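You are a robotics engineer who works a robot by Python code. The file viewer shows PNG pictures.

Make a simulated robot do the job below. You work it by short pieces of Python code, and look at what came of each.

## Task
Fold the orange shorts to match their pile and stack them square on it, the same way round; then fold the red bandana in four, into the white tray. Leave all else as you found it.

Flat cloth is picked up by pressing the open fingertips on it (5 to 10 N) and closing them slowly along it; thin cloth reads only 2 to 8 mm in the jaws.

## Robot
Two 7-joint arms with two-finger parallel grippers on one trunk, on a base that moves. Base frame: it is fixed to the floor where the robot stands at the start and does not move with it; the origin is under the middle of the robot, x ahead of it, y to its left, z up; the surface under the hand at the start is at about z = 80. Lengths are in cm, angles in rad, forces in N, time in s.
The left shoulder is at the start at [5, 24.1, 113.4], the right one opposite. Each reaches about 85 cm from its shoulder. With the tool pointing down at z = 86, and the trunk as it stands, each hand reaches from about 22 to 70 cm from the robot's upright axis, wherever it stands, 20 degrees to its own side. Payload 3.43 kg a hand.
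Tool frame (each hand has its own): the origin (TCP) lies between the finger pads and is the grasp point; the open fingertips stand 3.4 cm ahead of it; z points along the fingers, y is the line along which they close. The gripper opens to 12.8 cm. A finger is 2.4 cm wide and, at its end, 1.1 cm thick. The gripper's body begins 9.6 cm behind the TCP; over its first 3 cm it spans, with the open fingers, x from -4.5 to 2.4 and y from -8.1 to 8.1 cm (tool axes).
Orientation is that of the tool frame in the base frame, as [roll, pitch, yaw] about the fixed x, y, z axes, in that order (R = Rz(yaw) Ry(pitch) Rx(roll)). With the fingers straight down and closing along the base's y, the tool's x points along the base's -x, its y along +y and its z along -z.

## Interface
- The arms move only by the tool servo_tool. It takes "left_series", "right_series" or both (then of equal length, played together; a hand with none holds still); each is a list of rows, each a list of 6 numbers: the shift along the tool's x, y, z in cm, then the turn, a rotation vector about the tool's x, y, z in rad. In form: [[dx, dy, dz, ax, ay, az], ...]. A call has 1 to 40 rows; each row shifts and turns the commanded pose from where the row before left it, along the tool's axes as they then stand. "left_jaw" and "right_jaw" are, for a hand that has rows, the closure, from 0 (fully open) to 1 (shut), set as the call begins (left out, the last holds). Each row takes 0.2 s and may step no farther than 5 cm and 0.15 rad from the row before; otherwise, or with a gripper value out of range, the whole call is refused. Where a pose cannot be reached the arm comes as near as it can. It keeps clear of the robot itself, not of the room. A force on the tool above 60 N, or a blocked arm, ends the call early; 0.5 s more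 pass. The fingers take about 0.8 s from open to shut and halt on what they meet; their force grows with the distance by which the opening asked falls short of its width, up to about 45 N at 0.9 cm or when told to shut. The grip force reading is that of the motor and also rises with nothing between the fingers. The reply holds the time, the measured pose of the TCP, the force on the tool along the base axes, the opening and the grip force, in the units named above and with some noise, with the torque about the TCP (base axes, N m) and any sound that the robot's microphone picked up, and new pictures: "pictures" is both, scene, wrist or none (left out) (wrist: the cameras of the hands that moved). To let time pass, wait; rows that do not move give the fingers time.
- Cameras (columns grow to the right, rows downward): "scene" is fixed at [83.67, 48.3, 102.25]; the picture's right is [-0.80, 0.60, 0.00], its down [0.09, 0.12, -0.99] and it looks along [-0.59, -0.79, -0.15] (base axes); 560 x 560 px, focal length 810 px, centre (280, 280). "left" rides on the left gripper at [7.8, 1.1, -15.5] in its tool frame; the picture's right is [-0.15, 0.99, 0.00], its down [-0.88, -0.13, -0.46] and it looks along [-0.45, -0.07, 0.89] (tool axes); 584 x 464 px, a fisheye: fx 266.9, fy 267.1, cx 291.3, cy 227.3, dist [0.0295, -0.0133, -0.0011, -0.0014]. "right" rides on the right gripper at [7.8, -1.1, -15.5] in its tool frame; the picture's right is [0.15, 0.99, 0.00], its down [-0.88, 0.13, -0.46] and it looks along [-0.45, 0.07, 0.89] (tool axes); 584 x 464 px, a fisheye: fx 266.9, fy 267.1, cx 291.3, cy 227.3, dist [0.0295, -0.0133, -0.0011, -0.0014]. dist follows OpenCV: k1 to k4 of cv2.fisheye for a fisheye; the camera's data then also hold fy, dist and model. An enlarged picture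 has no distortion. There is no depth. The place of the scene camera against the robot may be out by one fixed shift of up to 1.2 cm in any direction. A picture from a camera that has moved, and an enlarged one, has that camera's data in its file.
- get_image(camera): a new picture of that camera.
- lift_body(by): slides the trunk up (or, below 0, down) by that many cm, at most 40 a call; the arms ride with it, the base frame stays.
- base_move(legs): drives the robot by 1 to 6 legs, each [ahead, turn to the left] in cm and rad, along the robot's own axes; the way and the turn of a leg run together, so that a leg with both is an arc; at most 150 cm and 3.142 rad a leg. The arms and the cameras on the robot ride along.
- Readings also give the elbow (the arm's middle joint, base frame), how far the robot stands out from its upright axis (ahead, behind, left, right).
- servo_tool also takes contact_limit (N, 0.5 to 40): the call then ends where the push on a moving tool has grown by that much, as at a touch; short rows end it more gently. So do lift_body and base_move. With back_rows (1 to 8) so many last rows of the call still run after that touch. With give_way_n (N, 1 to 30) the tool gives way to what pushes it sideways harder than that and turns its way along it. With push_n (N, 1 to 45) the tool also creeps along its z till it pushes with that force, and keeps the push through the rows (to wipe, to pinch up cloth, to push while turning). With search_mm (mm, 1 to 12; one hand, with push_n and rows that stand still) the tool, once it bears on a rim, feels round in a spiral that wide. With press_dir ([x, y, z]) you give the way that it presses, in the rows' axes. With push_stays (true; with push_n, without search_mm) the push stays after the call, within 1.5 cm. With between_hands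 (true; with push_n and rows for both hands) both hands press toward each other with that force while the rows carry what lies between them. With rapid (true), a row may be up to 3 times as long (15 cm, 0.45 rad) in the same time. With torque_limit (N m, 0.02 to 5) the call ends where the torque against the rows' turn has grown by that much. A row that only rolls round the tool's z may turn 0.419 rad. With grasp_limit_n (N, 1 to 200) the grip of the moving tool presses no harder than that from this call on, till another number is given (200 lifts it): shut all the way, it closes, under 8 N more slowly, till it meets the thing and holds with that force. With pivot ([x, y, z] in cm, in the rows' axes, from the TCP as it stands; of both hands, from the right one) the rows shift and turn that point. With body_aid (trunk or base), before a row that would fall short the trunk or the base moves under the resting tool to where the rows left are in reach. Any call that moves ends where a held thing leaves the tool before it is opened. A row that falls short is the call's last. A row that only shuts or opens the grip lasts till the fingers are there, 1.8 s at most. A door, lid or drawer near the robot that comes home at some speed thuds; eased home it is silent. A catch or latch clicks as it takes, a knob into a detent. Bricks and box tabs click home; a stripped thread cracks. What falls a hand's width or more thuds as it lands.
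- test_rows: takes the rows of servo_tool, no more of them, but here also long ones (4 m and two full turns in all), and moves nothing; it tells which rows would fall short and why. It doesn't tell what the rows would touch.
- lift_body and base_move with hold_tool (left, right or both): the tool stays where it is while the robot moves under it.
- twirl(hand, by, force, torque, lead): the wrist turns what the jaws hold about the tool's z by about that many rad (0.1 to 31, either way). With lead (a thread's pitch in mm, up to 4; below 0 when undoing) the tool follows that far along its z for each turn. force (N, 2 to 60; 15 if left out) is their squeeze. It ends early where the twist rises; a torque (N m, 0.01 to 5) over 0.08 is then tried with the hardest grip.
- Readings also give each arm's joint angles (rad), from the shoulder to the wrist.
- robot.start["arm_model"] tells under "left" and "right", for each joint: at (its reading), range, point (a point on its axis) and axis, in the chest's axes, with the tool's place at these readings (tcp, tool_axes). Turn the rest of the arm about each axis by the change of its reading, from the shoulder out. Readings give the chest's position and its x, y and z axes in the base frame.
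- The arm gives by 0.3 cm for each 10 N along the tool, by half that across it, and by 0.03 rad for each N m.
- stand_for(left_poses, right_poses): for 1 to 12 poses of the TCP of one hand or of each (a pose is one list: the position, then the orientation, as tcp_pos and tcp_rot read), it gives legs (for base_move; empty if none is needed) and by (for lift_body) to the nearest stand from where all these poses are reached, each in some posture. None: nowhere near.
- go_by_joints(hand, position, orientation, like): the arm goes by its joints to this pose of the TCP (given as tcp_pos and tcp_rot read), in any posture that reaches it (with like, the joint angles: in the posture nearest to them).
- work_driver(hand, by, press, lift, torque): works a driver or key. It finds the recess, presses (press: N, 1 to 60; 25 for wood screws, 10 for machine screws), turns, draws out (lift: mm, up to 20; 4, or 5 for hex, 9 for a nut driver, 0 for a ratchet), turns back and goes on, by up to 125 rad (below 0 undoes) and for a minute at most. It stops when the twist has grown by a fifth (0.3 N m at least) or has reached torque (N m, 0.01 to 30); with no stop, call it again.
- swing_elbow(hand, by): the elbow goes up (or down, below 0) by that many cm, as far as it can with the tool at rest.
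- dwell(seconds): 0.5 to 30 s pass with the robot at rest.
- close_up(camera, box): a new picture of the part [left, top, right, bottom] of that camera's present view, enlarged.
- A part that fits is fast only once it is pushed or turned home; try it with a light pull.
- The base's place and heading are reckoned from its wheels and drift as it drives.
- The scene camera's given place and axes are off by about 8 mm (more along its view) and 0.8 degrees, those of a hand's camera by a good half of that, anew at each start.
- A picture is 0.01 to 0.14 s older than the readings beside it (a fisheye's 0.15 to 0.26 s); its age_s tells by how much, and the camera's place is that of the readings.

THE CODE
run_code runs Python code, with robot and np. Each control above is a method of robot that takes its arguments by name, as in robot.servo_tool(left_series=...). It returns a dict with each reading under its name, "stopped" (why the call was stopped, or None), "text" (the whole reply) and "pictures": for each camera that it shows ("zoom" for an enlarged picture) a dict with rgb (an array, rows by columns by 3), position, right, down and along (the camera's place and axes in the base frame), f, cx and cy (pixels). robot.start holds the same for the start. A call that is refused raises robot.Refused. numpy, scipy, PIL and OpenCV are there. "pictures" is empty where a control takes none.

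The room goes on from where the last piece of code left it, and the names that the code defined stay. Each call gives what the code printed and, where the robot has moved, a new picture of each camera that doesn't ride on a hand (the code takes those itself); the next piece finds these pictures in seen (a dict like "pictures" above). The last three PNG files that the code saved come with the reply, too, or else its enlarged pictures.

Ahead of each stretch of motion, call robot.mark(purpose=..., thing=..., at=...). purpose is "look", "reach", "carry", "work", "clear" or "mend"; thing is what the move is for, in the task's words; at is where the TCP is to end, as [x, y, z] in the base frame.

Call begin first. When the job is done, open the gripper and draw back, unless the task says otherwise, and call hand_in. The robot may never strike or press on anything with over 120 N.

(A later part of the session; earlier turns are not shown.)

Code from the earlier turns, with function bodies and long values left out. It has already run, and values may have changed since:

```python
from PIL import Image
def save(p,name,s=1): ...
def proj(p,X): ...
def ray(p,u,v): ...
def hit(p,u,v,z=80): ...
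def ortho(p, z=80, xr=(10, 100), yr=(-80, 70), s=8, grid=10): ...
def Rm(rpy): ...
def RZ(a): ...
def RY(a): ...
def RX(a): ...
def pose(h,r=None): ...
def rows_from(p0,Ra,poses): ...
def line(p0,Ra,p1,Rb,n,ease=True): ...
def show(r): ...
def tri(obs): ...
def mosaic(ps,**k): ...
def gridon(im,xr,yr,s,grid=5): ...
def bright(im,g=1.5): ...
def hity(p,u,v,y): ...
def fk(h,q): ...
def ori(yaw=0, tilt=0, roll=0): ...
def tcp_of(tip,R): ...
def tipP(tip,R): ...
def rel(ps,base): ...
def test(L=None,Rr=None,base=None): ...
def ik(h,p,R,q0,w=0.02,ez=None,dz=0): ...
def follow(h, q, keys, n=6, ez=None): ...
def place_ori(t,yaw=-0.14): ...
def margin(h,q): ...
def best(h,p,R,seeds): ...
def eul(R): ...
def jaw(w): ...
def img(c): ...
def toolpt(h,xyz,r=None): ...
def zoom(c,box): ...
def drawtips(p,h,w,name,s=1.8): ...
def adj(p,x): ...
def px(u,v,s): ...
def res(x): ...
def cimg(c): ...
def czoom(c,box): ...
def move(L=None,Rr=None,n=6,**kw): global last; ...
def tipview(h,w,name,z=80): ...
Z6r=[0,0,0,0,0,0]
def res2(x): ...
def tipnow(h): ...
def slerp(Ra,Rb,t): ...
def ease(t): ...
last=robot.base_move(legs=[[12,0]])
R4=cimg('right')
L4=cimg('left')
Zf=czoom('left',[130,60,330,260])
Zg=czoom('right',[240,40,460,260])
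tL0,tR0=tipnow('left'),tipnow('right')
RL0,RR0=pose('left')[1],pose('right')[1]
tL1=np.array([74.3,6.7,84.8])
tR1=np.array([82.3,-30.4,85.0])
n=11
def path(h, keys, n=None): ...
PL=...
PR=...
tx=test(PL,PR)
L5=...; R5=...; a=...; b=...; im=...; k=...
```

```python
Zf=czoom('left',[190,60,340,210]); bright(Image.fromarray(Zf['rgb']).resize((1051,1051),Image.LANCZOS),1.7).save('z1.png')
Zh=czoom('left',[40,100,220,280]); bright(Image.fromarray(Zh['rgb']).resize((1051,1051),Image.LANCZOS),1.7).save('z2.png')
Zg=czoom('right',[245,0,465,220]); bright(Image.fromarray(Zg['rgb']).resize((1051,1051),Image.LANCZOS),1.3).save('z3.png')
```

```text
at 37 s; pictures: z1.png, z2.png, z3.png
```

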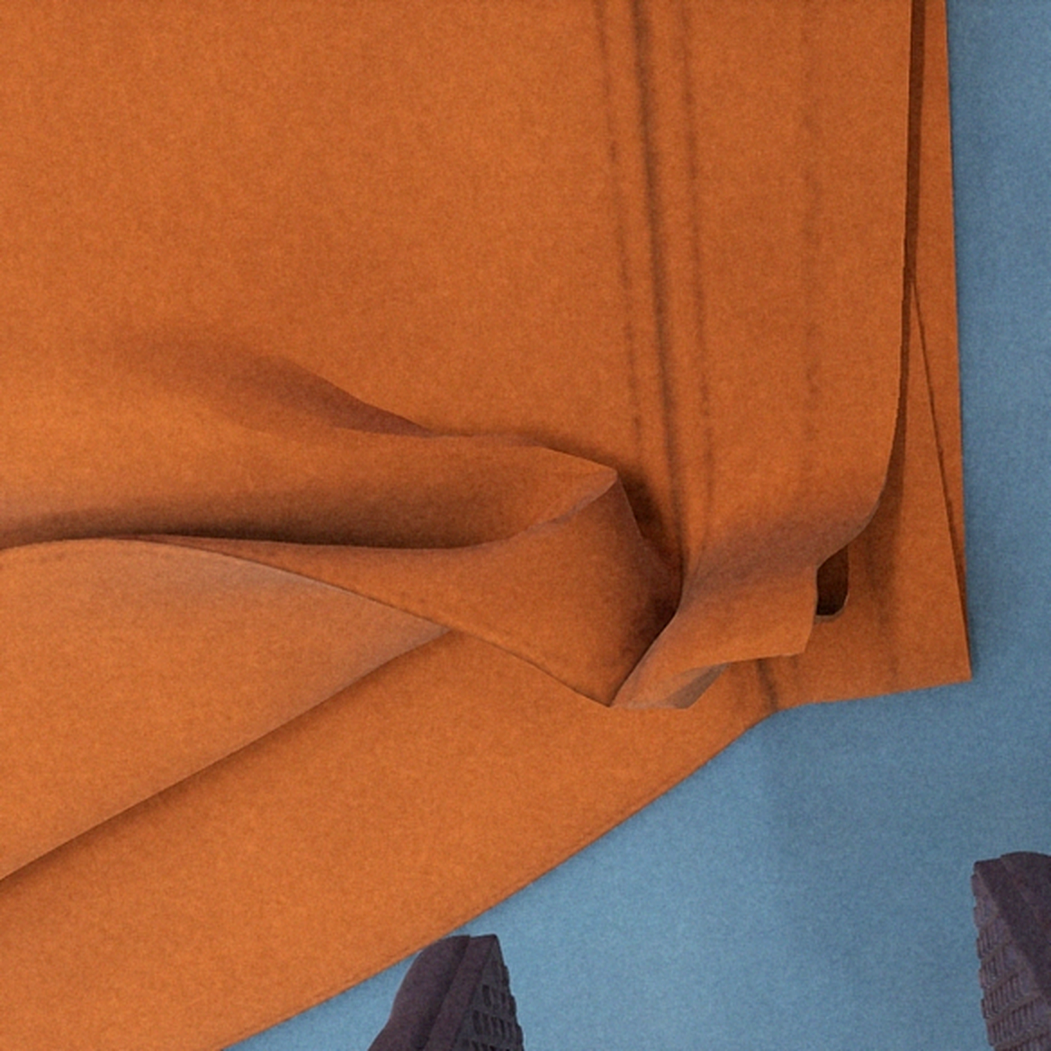

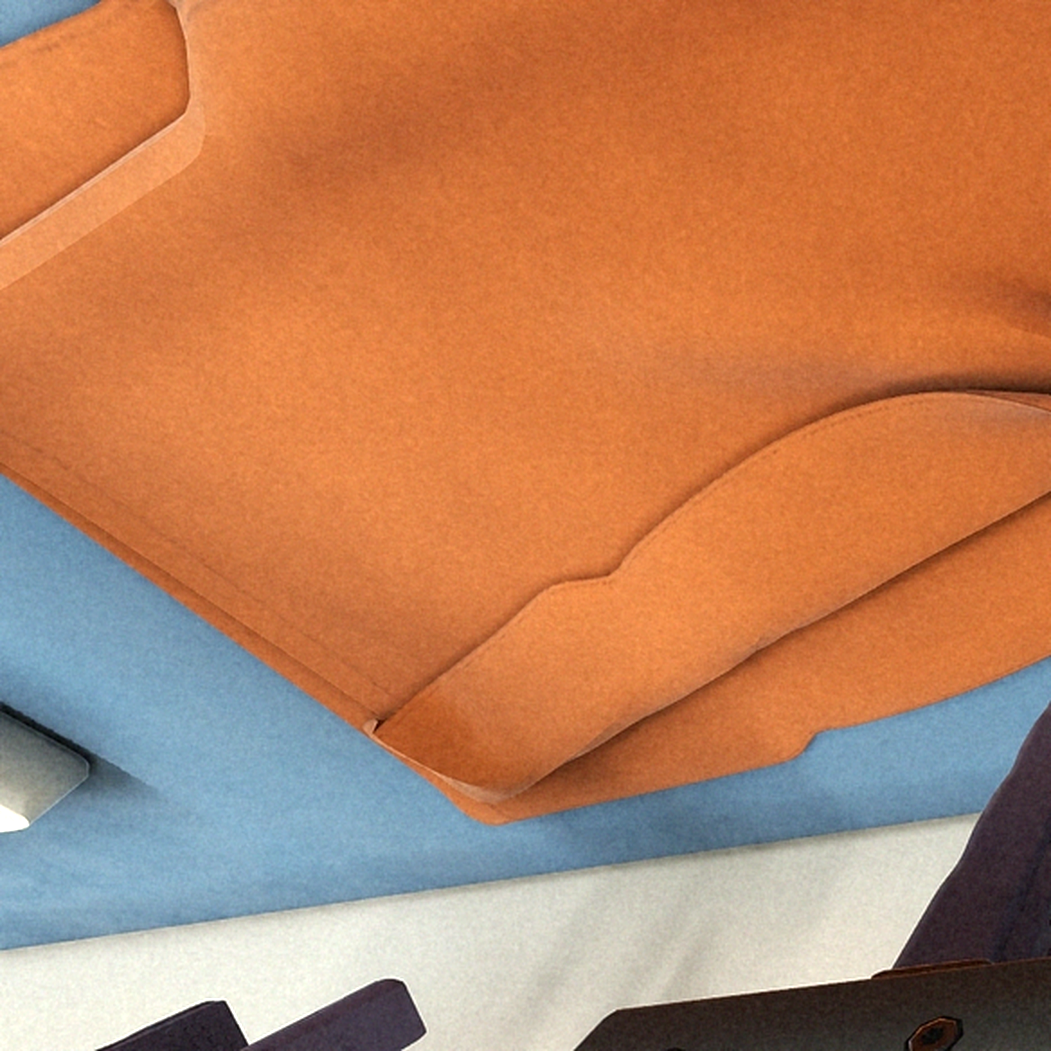

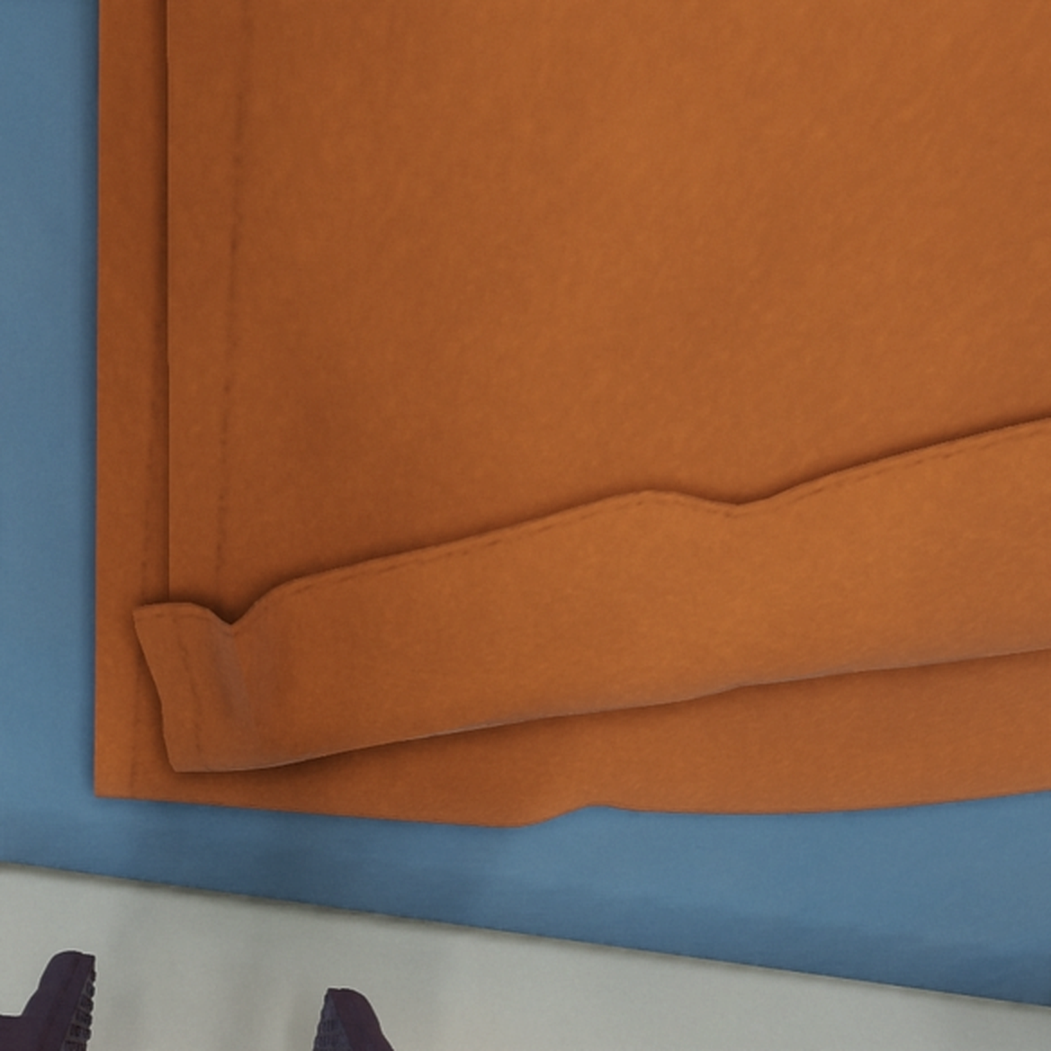

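```python
s_=1051/584
for n,a,b in [('notch',(612,575),(738,505)),('bump',(552,587),(648,489)),('strip hem corner',(367,725),(135,607)),('bottom step',(817,732),(590,805)),('bottom step2',(795,758),(520,827)),('bottom corner',(495,825),(95,797)),('fold kink',(775,640),(737,688))]:
    print(n,tri([(Zh,*px(*a,s_)),(Zg,*px(*b,s_))]))
Zi=czoom('right',[480,70,584,200]); bright(Image.fromarray(Zi['rgb']).resize((1051,1051),Image.LANCZOS),1.3).save('z1.png')
print(Zi['f'])
for uv in [(612,706),(615,470),(803,652),(880,500),(445,630),(130,540),(970,680)]:
    print(uv,[hit(Zf,*px(*uv,s_),z).round(1) for z in (81,83,85)])
```

```text
notch (array([ 77.7, -19. ,  80.7]), [0.05, 0.05])
bump (array([ 77.4, -21.5,  80.7]), [0.02, 0.02])
strip hem corner (array([ 81. , -35.2,  80.6]), [0.07, 0.07])
bottom step (array([ 88. , -18.1,  79.7]), [0.05, 0.05])
bottom step2 (array([ 89.3, -20.3,  79.6]), [0.06, 0.06])
bottom corner (array([ 88.7, -37.4,  80. ]), [0.11, 0.11])
fold kink (array([ 82.6, -15.8,  80.2]), [0.22, 0.22])
288.8
(612, 706) [array([80.6,  4.7, 81. ]), array([79.5,  5.1, 83. ]), array([78.5,  5.4, 85. ])]
(615, 470) [array([76.2,  6.2, 81. ]), array([75.5,  6.5, 83. ]), array([74.7,  6.7, 85. ])]
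(803, 652) [array([80.6,  8.7, 81. ]), array([79.5,  8.7, 83. ]), array([78.4,  8.8, 85. ])]
(880, 500) [array([78.1, 10.7, 81. ]), array([77.2, 10.6, 83. ]), array([76.3, 10.5, 85. ])]
(445, 630) [array([78.2,  2.2, 81. ]), array([77.3,  2.7, 83. ]), array([76.4,  3.3, 85. ])]
(130, 540) [array([74.9, -2.6, 81. ]), array([74.3, -1.7, 83. ]), array([73.6, -0.8, 85. ])]
(970, 680) [array([82.1, 11.7, 81. ]), array([80.9, 11.6, 83. ]), array([79.8, 11.4, 85. ])]
at 37 s; pictures: z1.png
```

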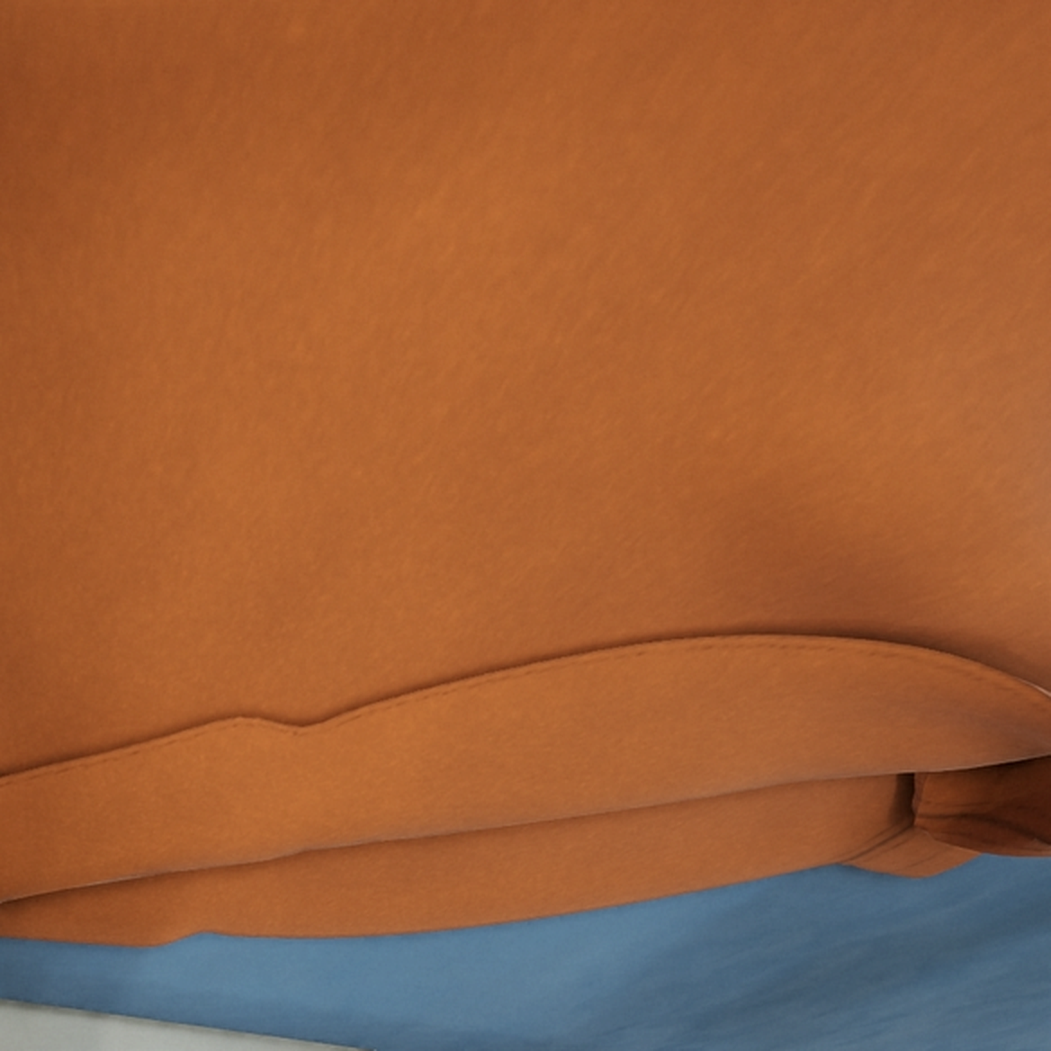

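```python
PL=path('left',[((71,3.6,86),ori(-0.02,0.12),4),((69.3,3.0,82.6),ori(0,0.05),2),((70.5,3.1,81.4),ori(0,0.05),2),((77,4.2,81.4),ori(0.03,0.17),6),((85.3,6.2,81.7),ori(0.05,0.47),8),((85,7,86),ori(0.03,0.5),2),((80,8,93),ori(-0.05,0.4),3)])
tx=test(PL); print(tx)
def views(z=80.8,xr=(50,100),yr=(-45,25),s=13):
    global L5,R5
    R5=cimg('right');L5=cimg('left'); bright(Image.fromarray(L5['rgb']).resize((1051,835),Image.LANCZOS),1.5).save('l.png'); save(R5,'r.png',1.8)
    k=dict(xr=xr,yr=yr,s=s)
    a=gridon(bright(mosaic([L5],z=z,**k)),**k);b=gridon(bright(mosaic([R5],z=z,**k),1.1),**k)
    im=Image.new('RGB',(a.width,a.height*2));im.paste(a,(0,0));im.paste(b,(0,a.height));im.save('m1.png')
if tx.startswith('every'):
    robot.mark(purpose='mend',thing='orange shorts, turned-back edge at the waist',at=PL[-1][0].tolist())
    move(PL,left_jaw=jaw(7)); views()
```

```text
every row is in reach
t 42.7 stopped None
left [78.72, 8.06, 96.08] [-3.136, 0.398, 3.091] F [1.3, 1.0, 0.2] w 7.02 g 0.2 el [47.5, 28.9, 115.9]
right [83.25, -31.81, 95.89] [3.138, 0.552, 3.025] F [0.4, 0.0, 1.9] w 6.04 g 0.1 el [42.9, -41.2, 114.2]
chest [11.97, 0.02, 113.3] base [11.82, 0.01, -0.003]
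at 43 s; pictures: scene, l.png, r.png, m1.png
```

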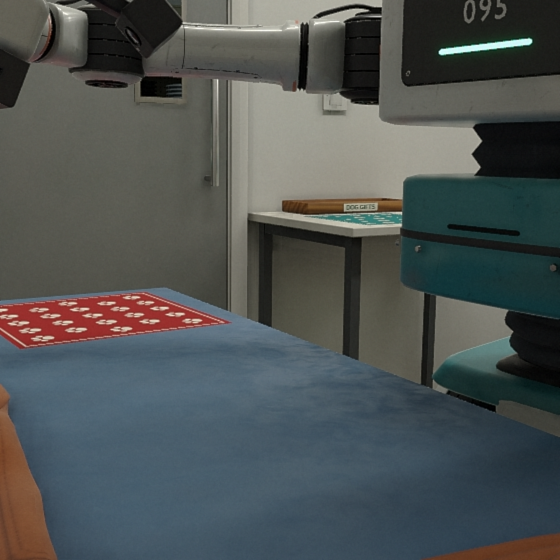

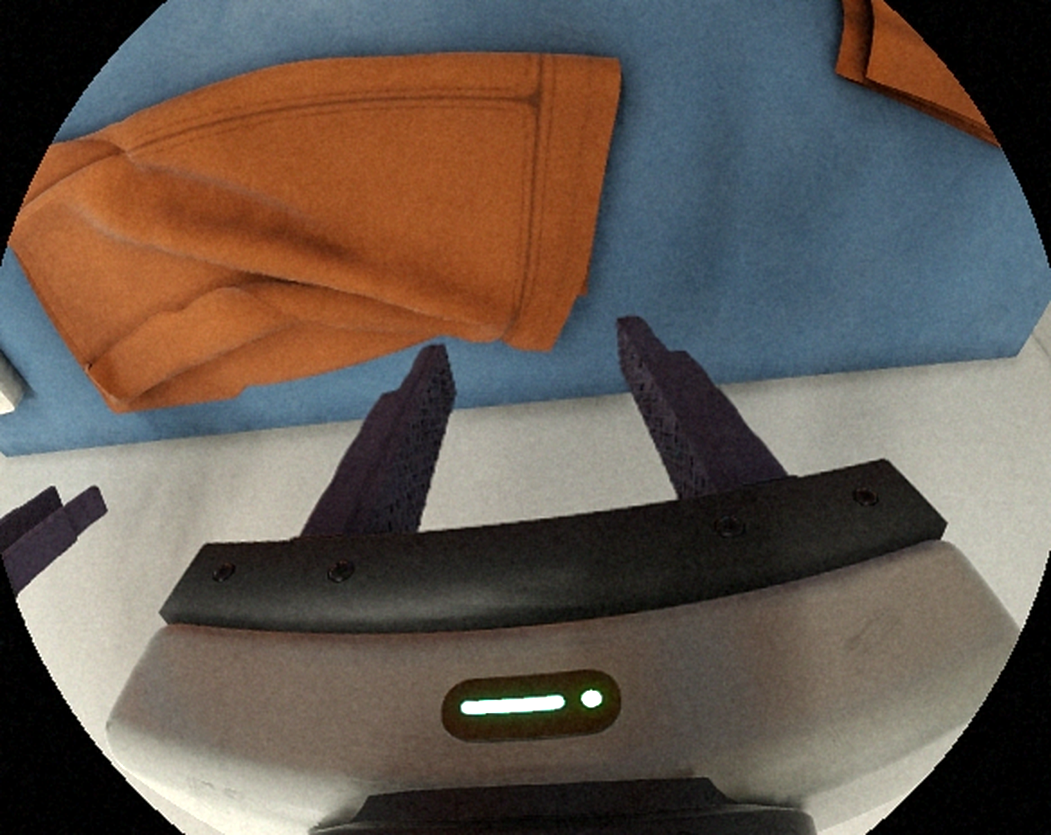

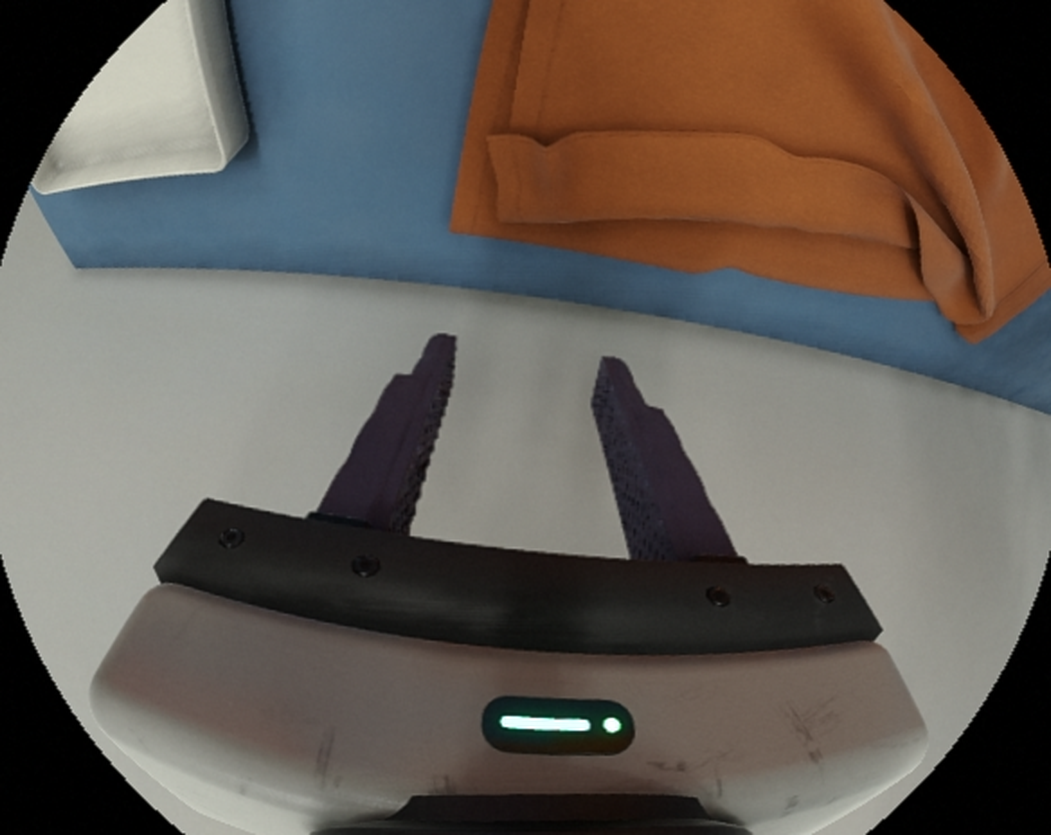

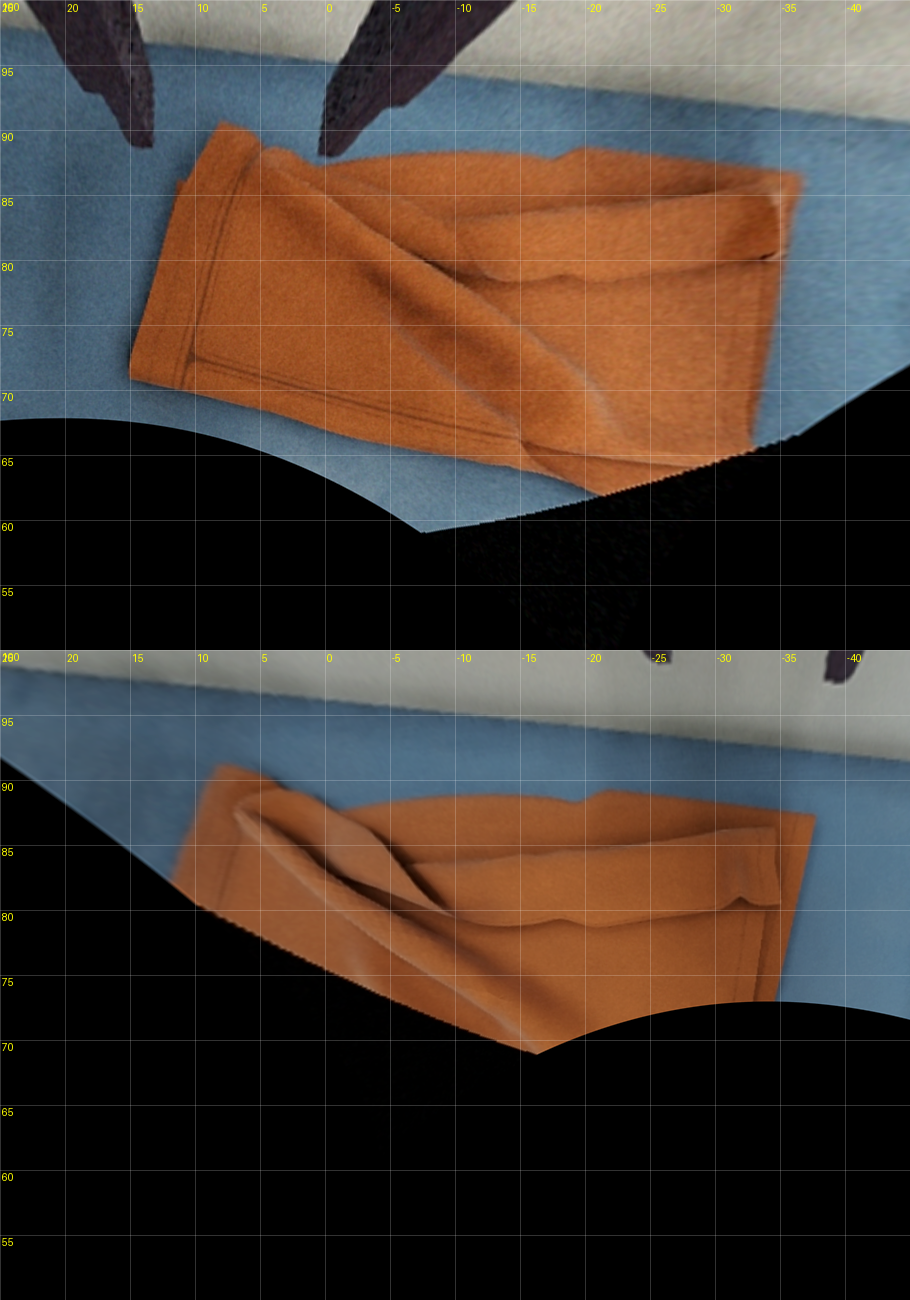

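```python
def bz(p,name,g=1.6): bright(Image.fromarray(p['rgb']).resize((1051,1051),Image.LANCZOS),g).save(name)
Zf=czoom('left',[200,80,350,230]); bz(Zf,'z1.png')
Zh=czoom('left',[70,70,250,250]); bz(Zh,'z2.png')
Zg=czoom('right',[440,70,584,214]); bz(Zg,'z3.png',1.3)
print(Zf['f'],Zh['f'],Zg['f'])
```

```text
903.0 520.1 279.5
at 43 s; pictures: z1.png, z2.png, z3.png
```

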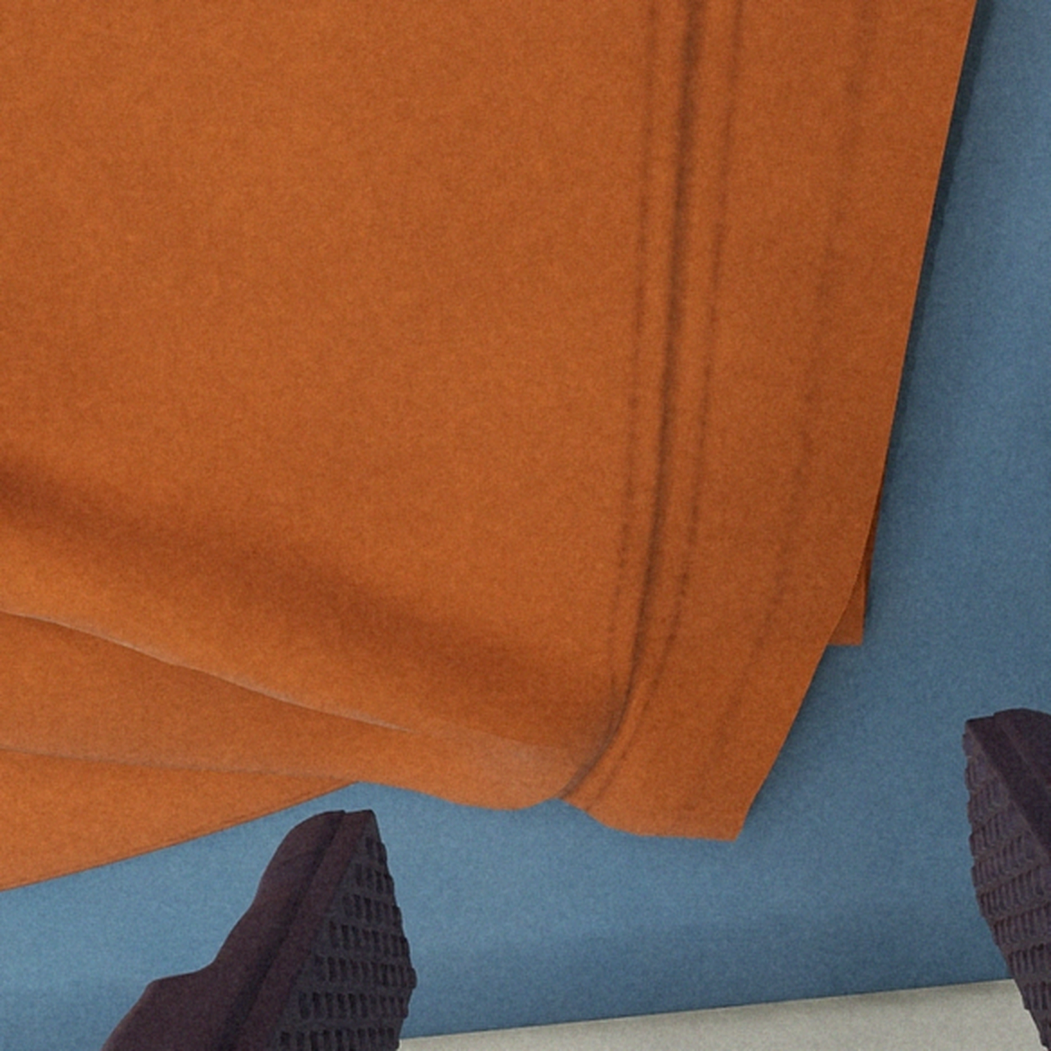

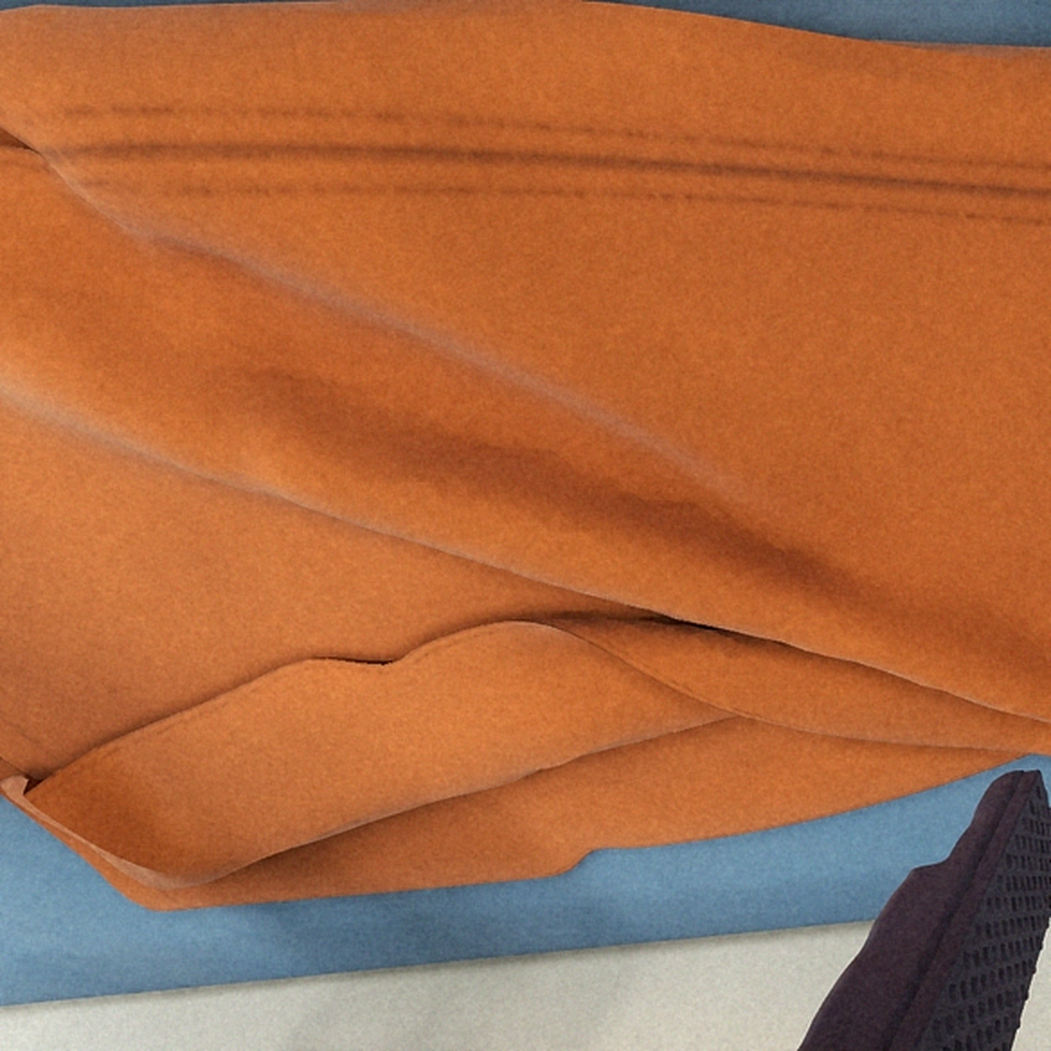

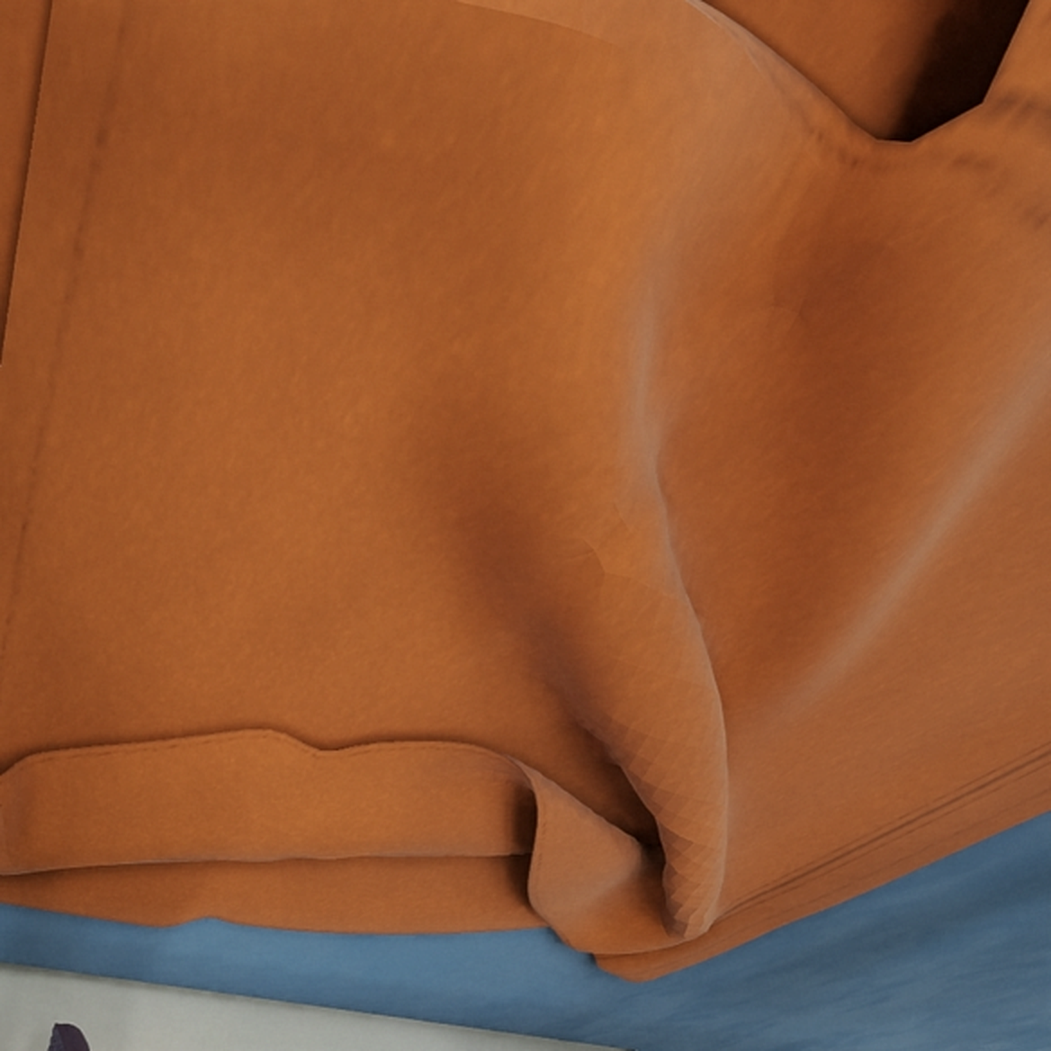

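```python
def cornerP(c,R,sx=1.2): return (np.array(c,float)-R@np.array([sx,0,3.4]),R)
Rg=ori(-0.3,0.68)
g=cornerP((88.0,5.8,83.6),Rg)
print(test([g,cornerP((88.1,5.8,80.0),Rg)]))
robot.mark(purpose='mend',thing='orange shorts, top waist corner',at=g[0].tolist())
move(g,n=6,left_jaw=jaw(4.2))
Za2=tipview('left',4.2,'z1.png',z=80.3)
for uv in [(737,839),(862,644),(563,799),(358,783)]: print(hit(Zf,*px(*uv,s_),80.6).round(1))
```

```text
every row is in reach
t 44.4 stopped None
left [86.84, 6.12, 86.96] [3.14, 0.677, 2.841] F [-0.2, 0.5, 1.8] w 4.2 g 0.1 el [47.6, 26.6, 109.2]
right [83.24, -31.81, 95.91] [3.138, 0.553, 3.025] F [1.2, 0.4, 2.2] w 6.04 g 0.2 el [42.9, -41.2, 114.2]
chest [11.96, 0.01, 113.24] base [11.82, 0.01, -0.003]
[91.   8.1 80.6]
[86.5 11.4 80.6]
[89.   4.6 80.6]
[87.5  0.5 80.6]
at 44 s; pictures: scene, z1.png
```

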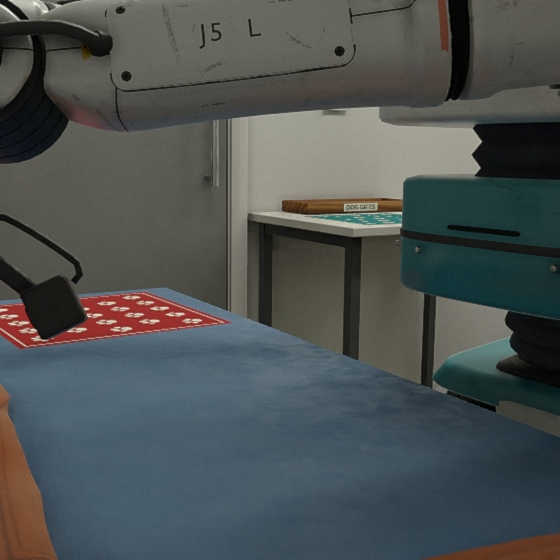

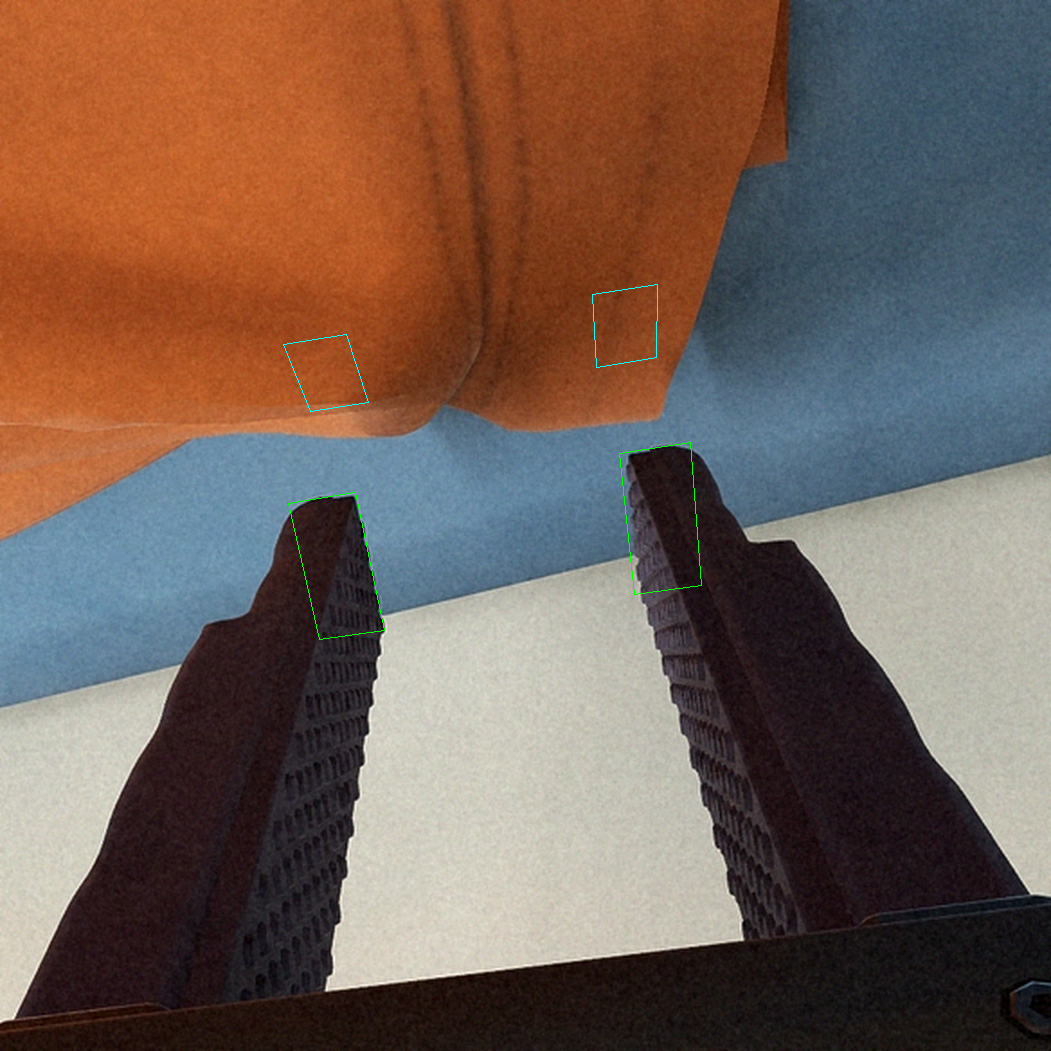

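```python
for n,a,b,c in [('corner',(737,839),(661,417),(643,981)),('seam edge',(563,799),(443,405),None),('bump',(505,808),(385,436),None),('bottom corner',(862,644),(787,160),None),('cross',(358,783),(190,440),None)]:
    o=[(Zf,*px(*a,s_)),(Za2,*px(*b,1.8))]
    if c: o.append((Zg,*px(*c,s_)))
    print(n,tri(o))
for uv in [(595,955),(660,950),(580,952),(530,900),(537,800),(510,757),(690,938)]:
    print(uv,[hit(Zg,*px(*uv,s_),z).round(1) for z in (80.5,82,83.5)])
```

```text
corner (array([91.1,  8.1, 80.9]), [0.3, 0.32, 0.09])
seam edge (array([88.3,  4.9, 81.6]), [0.14, 0.14])
bump (array([88.1,  3.8, 81.9]), [0.23, 0.23])
bottom corner (array([84.9, 11.3, 82.8]), [0.05, 0.05])
cross (array([86.8,  0.9, 81.7]), [0.1, 0.1])
(595, 955) [array([89.7,  3.8, 80.5]), array([88.4,  1.6, 82. ]), array([87. , -0.5, 83.5])]
(660, 950) [array([89. ,  6.7, 80.5]), array([87.7,  4.4, 82. ]), array([86.5,  2. , 83.5])]
(580, 952) [array([89.5,  2.8, 80.5]), array([88.2,  0.7, 82. ]), array([86.9, -1.4, 83.5])]
(530, 900) [array([86.2, -3.1, 80.5]), array([85.1, -4.9, 82. ]), array([84. , -6.6, 83.5])]
(537, 800) [array([81.1, -7.6, 80.5]), array([80.3, -9.1, 82. ]), array([ 79.5, -10.5,  83.5])]
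(510, 757) [array([ 79.4, -10.3,  80.5]), array([ 78.7, -11.6,  82. ]), array([ 78. , -12.9,  83.5])]
(690, 938) [array([88.1,  7.3, 80.5]), array([86.8,  4.9, 82. ]), array([85.6,  2.5, 83.5])]
at 44 s; pictures: none, as the robot has not moved
```

```python
def press(h,c,R,sx=1.2,n=4,N=8,w=None,extra=5):
    global last
    g=cornerP(c,R,sx); kw={h+'_series':rows_from(*pose(h),line(*pose(h),*g,n))+[Z6r]}
    if w: kw[h+'_jaw']=jaw(w)
    last=robot.servo_tool(**kw)
    d=(pose(h)[1].T@np.array([0,0,-1.]))
    last=robot.servo_tool(**{h+'_series':[list(map(float,d*0.25))+[0,0,0]]+[Z6r]*extra},push_n=N,press_dir=d.tolist())
    print(h,'pressed',toolpt(h,[sx,0,3.4]).round(2),last[h+'_ft_force'],last.get(h+'_mean force'),last['stopped'])
def pinch(h,N=8,lim=30):
    global last
    d=(pose(h)[1].T@np.array([0,0,-1.]))
    last=robot.servo_tool(**{h+'_series':[Z6r]*4,h+'_jaw':1},push_n=N,press_dir=d.tolist(),grasp_limit_n=lim); show(last)
press('left',(87.9,6.5,80.4),Rg,w=3.8)
Za2=tipview('left',3.8,'z1.png',z=80.3)
if last['left_ft_force'][2]>4.5:
    pinch('left'); Za3=tipview('left',.4,'z2.png',z=80.3)
```

```text
left pressed [87.95  6.52 80.24] [-2.1, 1.9, 8.4] [-1.19, 1.83, 6.47] None
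t 49.7 stopped None
left [86.81, 6.83, 83.64] [3.138, 0.688, 2.838] F [-0.7, 0.4, 8.9] w 0.46 g 30.1 el [47.3, 26.6, 107.3]
right [83.17, -31.81, 95.98] [3.138, 0.553, 3.025] F [1.3, 0.1, 1.3] w 6.04 g 0.2 el [42.9, -41.2, 114.2]
chest [11.87, 0.01, 113.24] base [11.82, 0.01, -0.003]
at 50 s; pictures: scene, z1.png, z2.png
```

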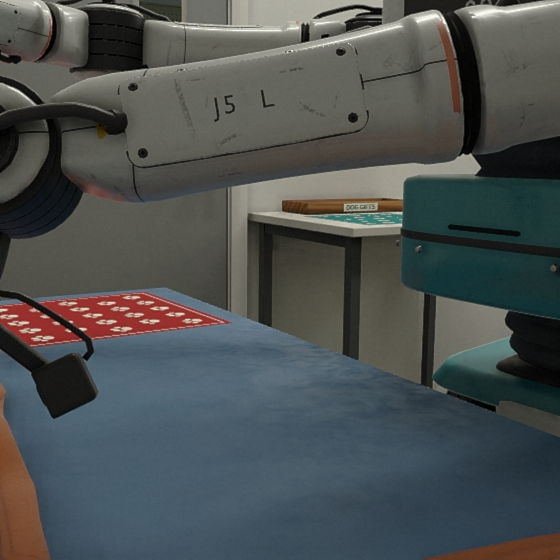

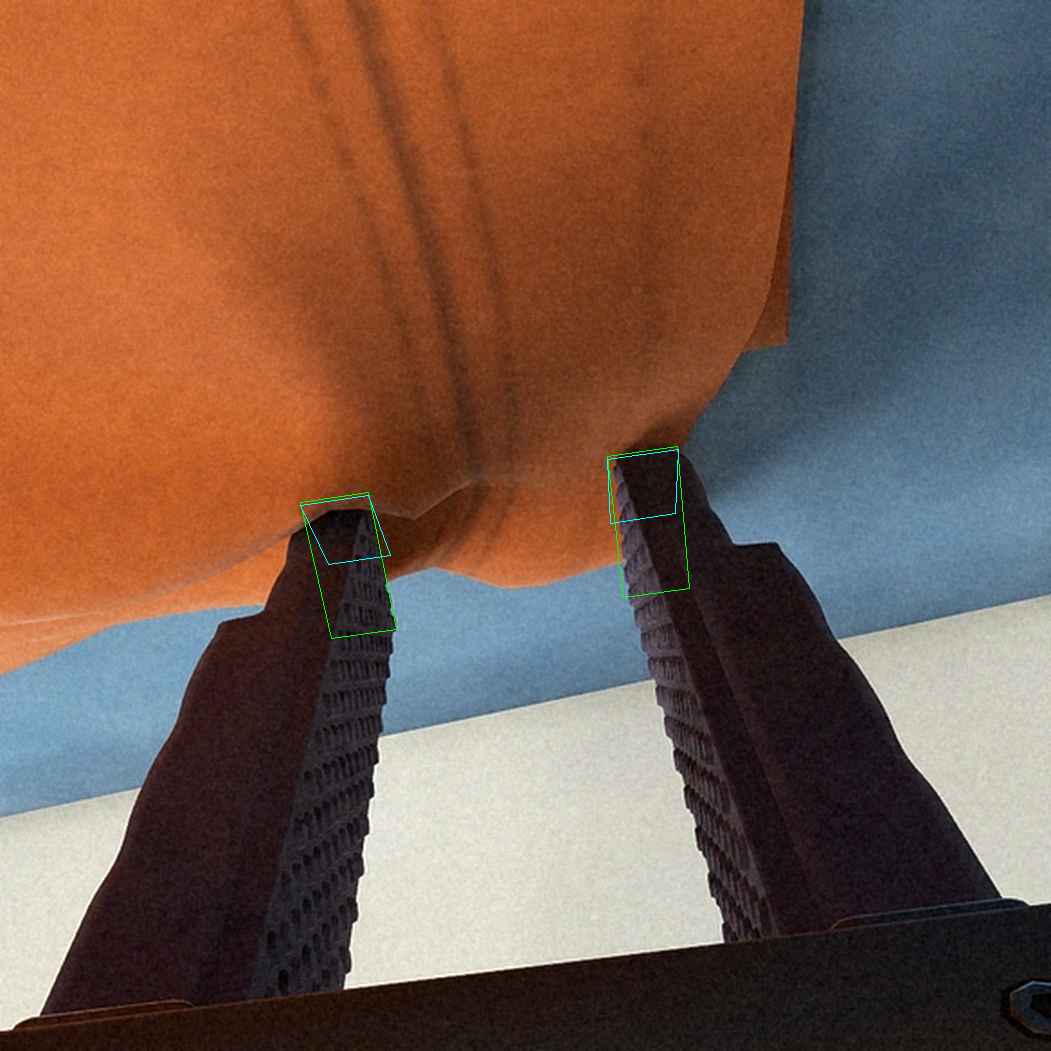

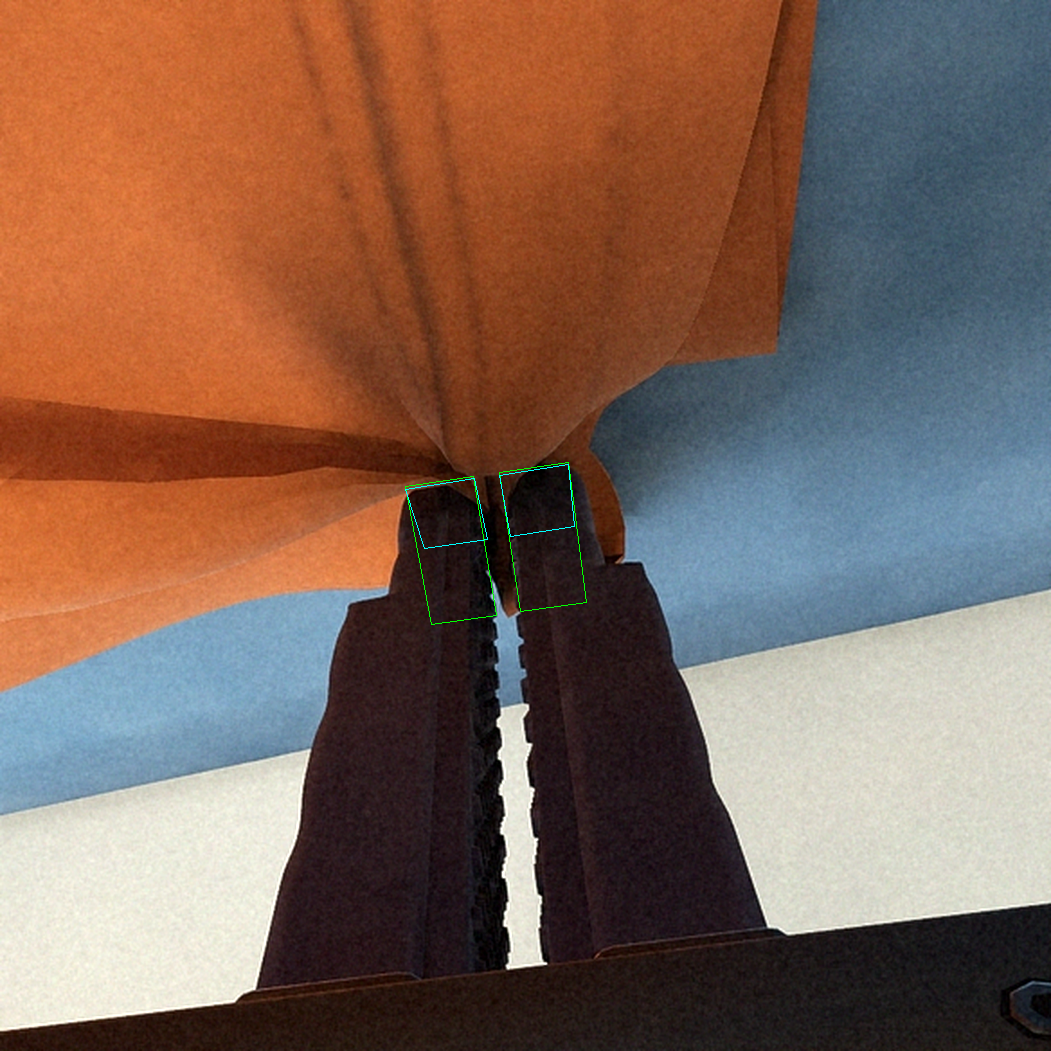

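```python
PL=path('left',[((87.5,7,84),ori(-0.27,0.66),3),((80.5,7.3,90),ori(-0.12,0.55),6)])
robot.mark(purpose='mend',thing='orange shorts, top leg',at=PL[-1][0].tolist())
move(PL); views()
```

```text
t 52.2 stopped None
left [78.7, 7.59, 92.46] [3.14, 0.543, 3.023] F [1.2, 0.3, -0.5] w 0.43 g 28.6 el [47.0, 31.8, 113.6]
right [83.25, -31.81, 95.91] [3.138, 0.553, 3.025] F [0.2, -0.3, 2.7] w 6.04 g 0.0 el [42.9, -41.2, 114.2]
chest [11.96, 0.02, 113.28] base [11.82, 0.01, -0.003]
at 52 s; pictures: scene, l.png, r.png, m1.png
```

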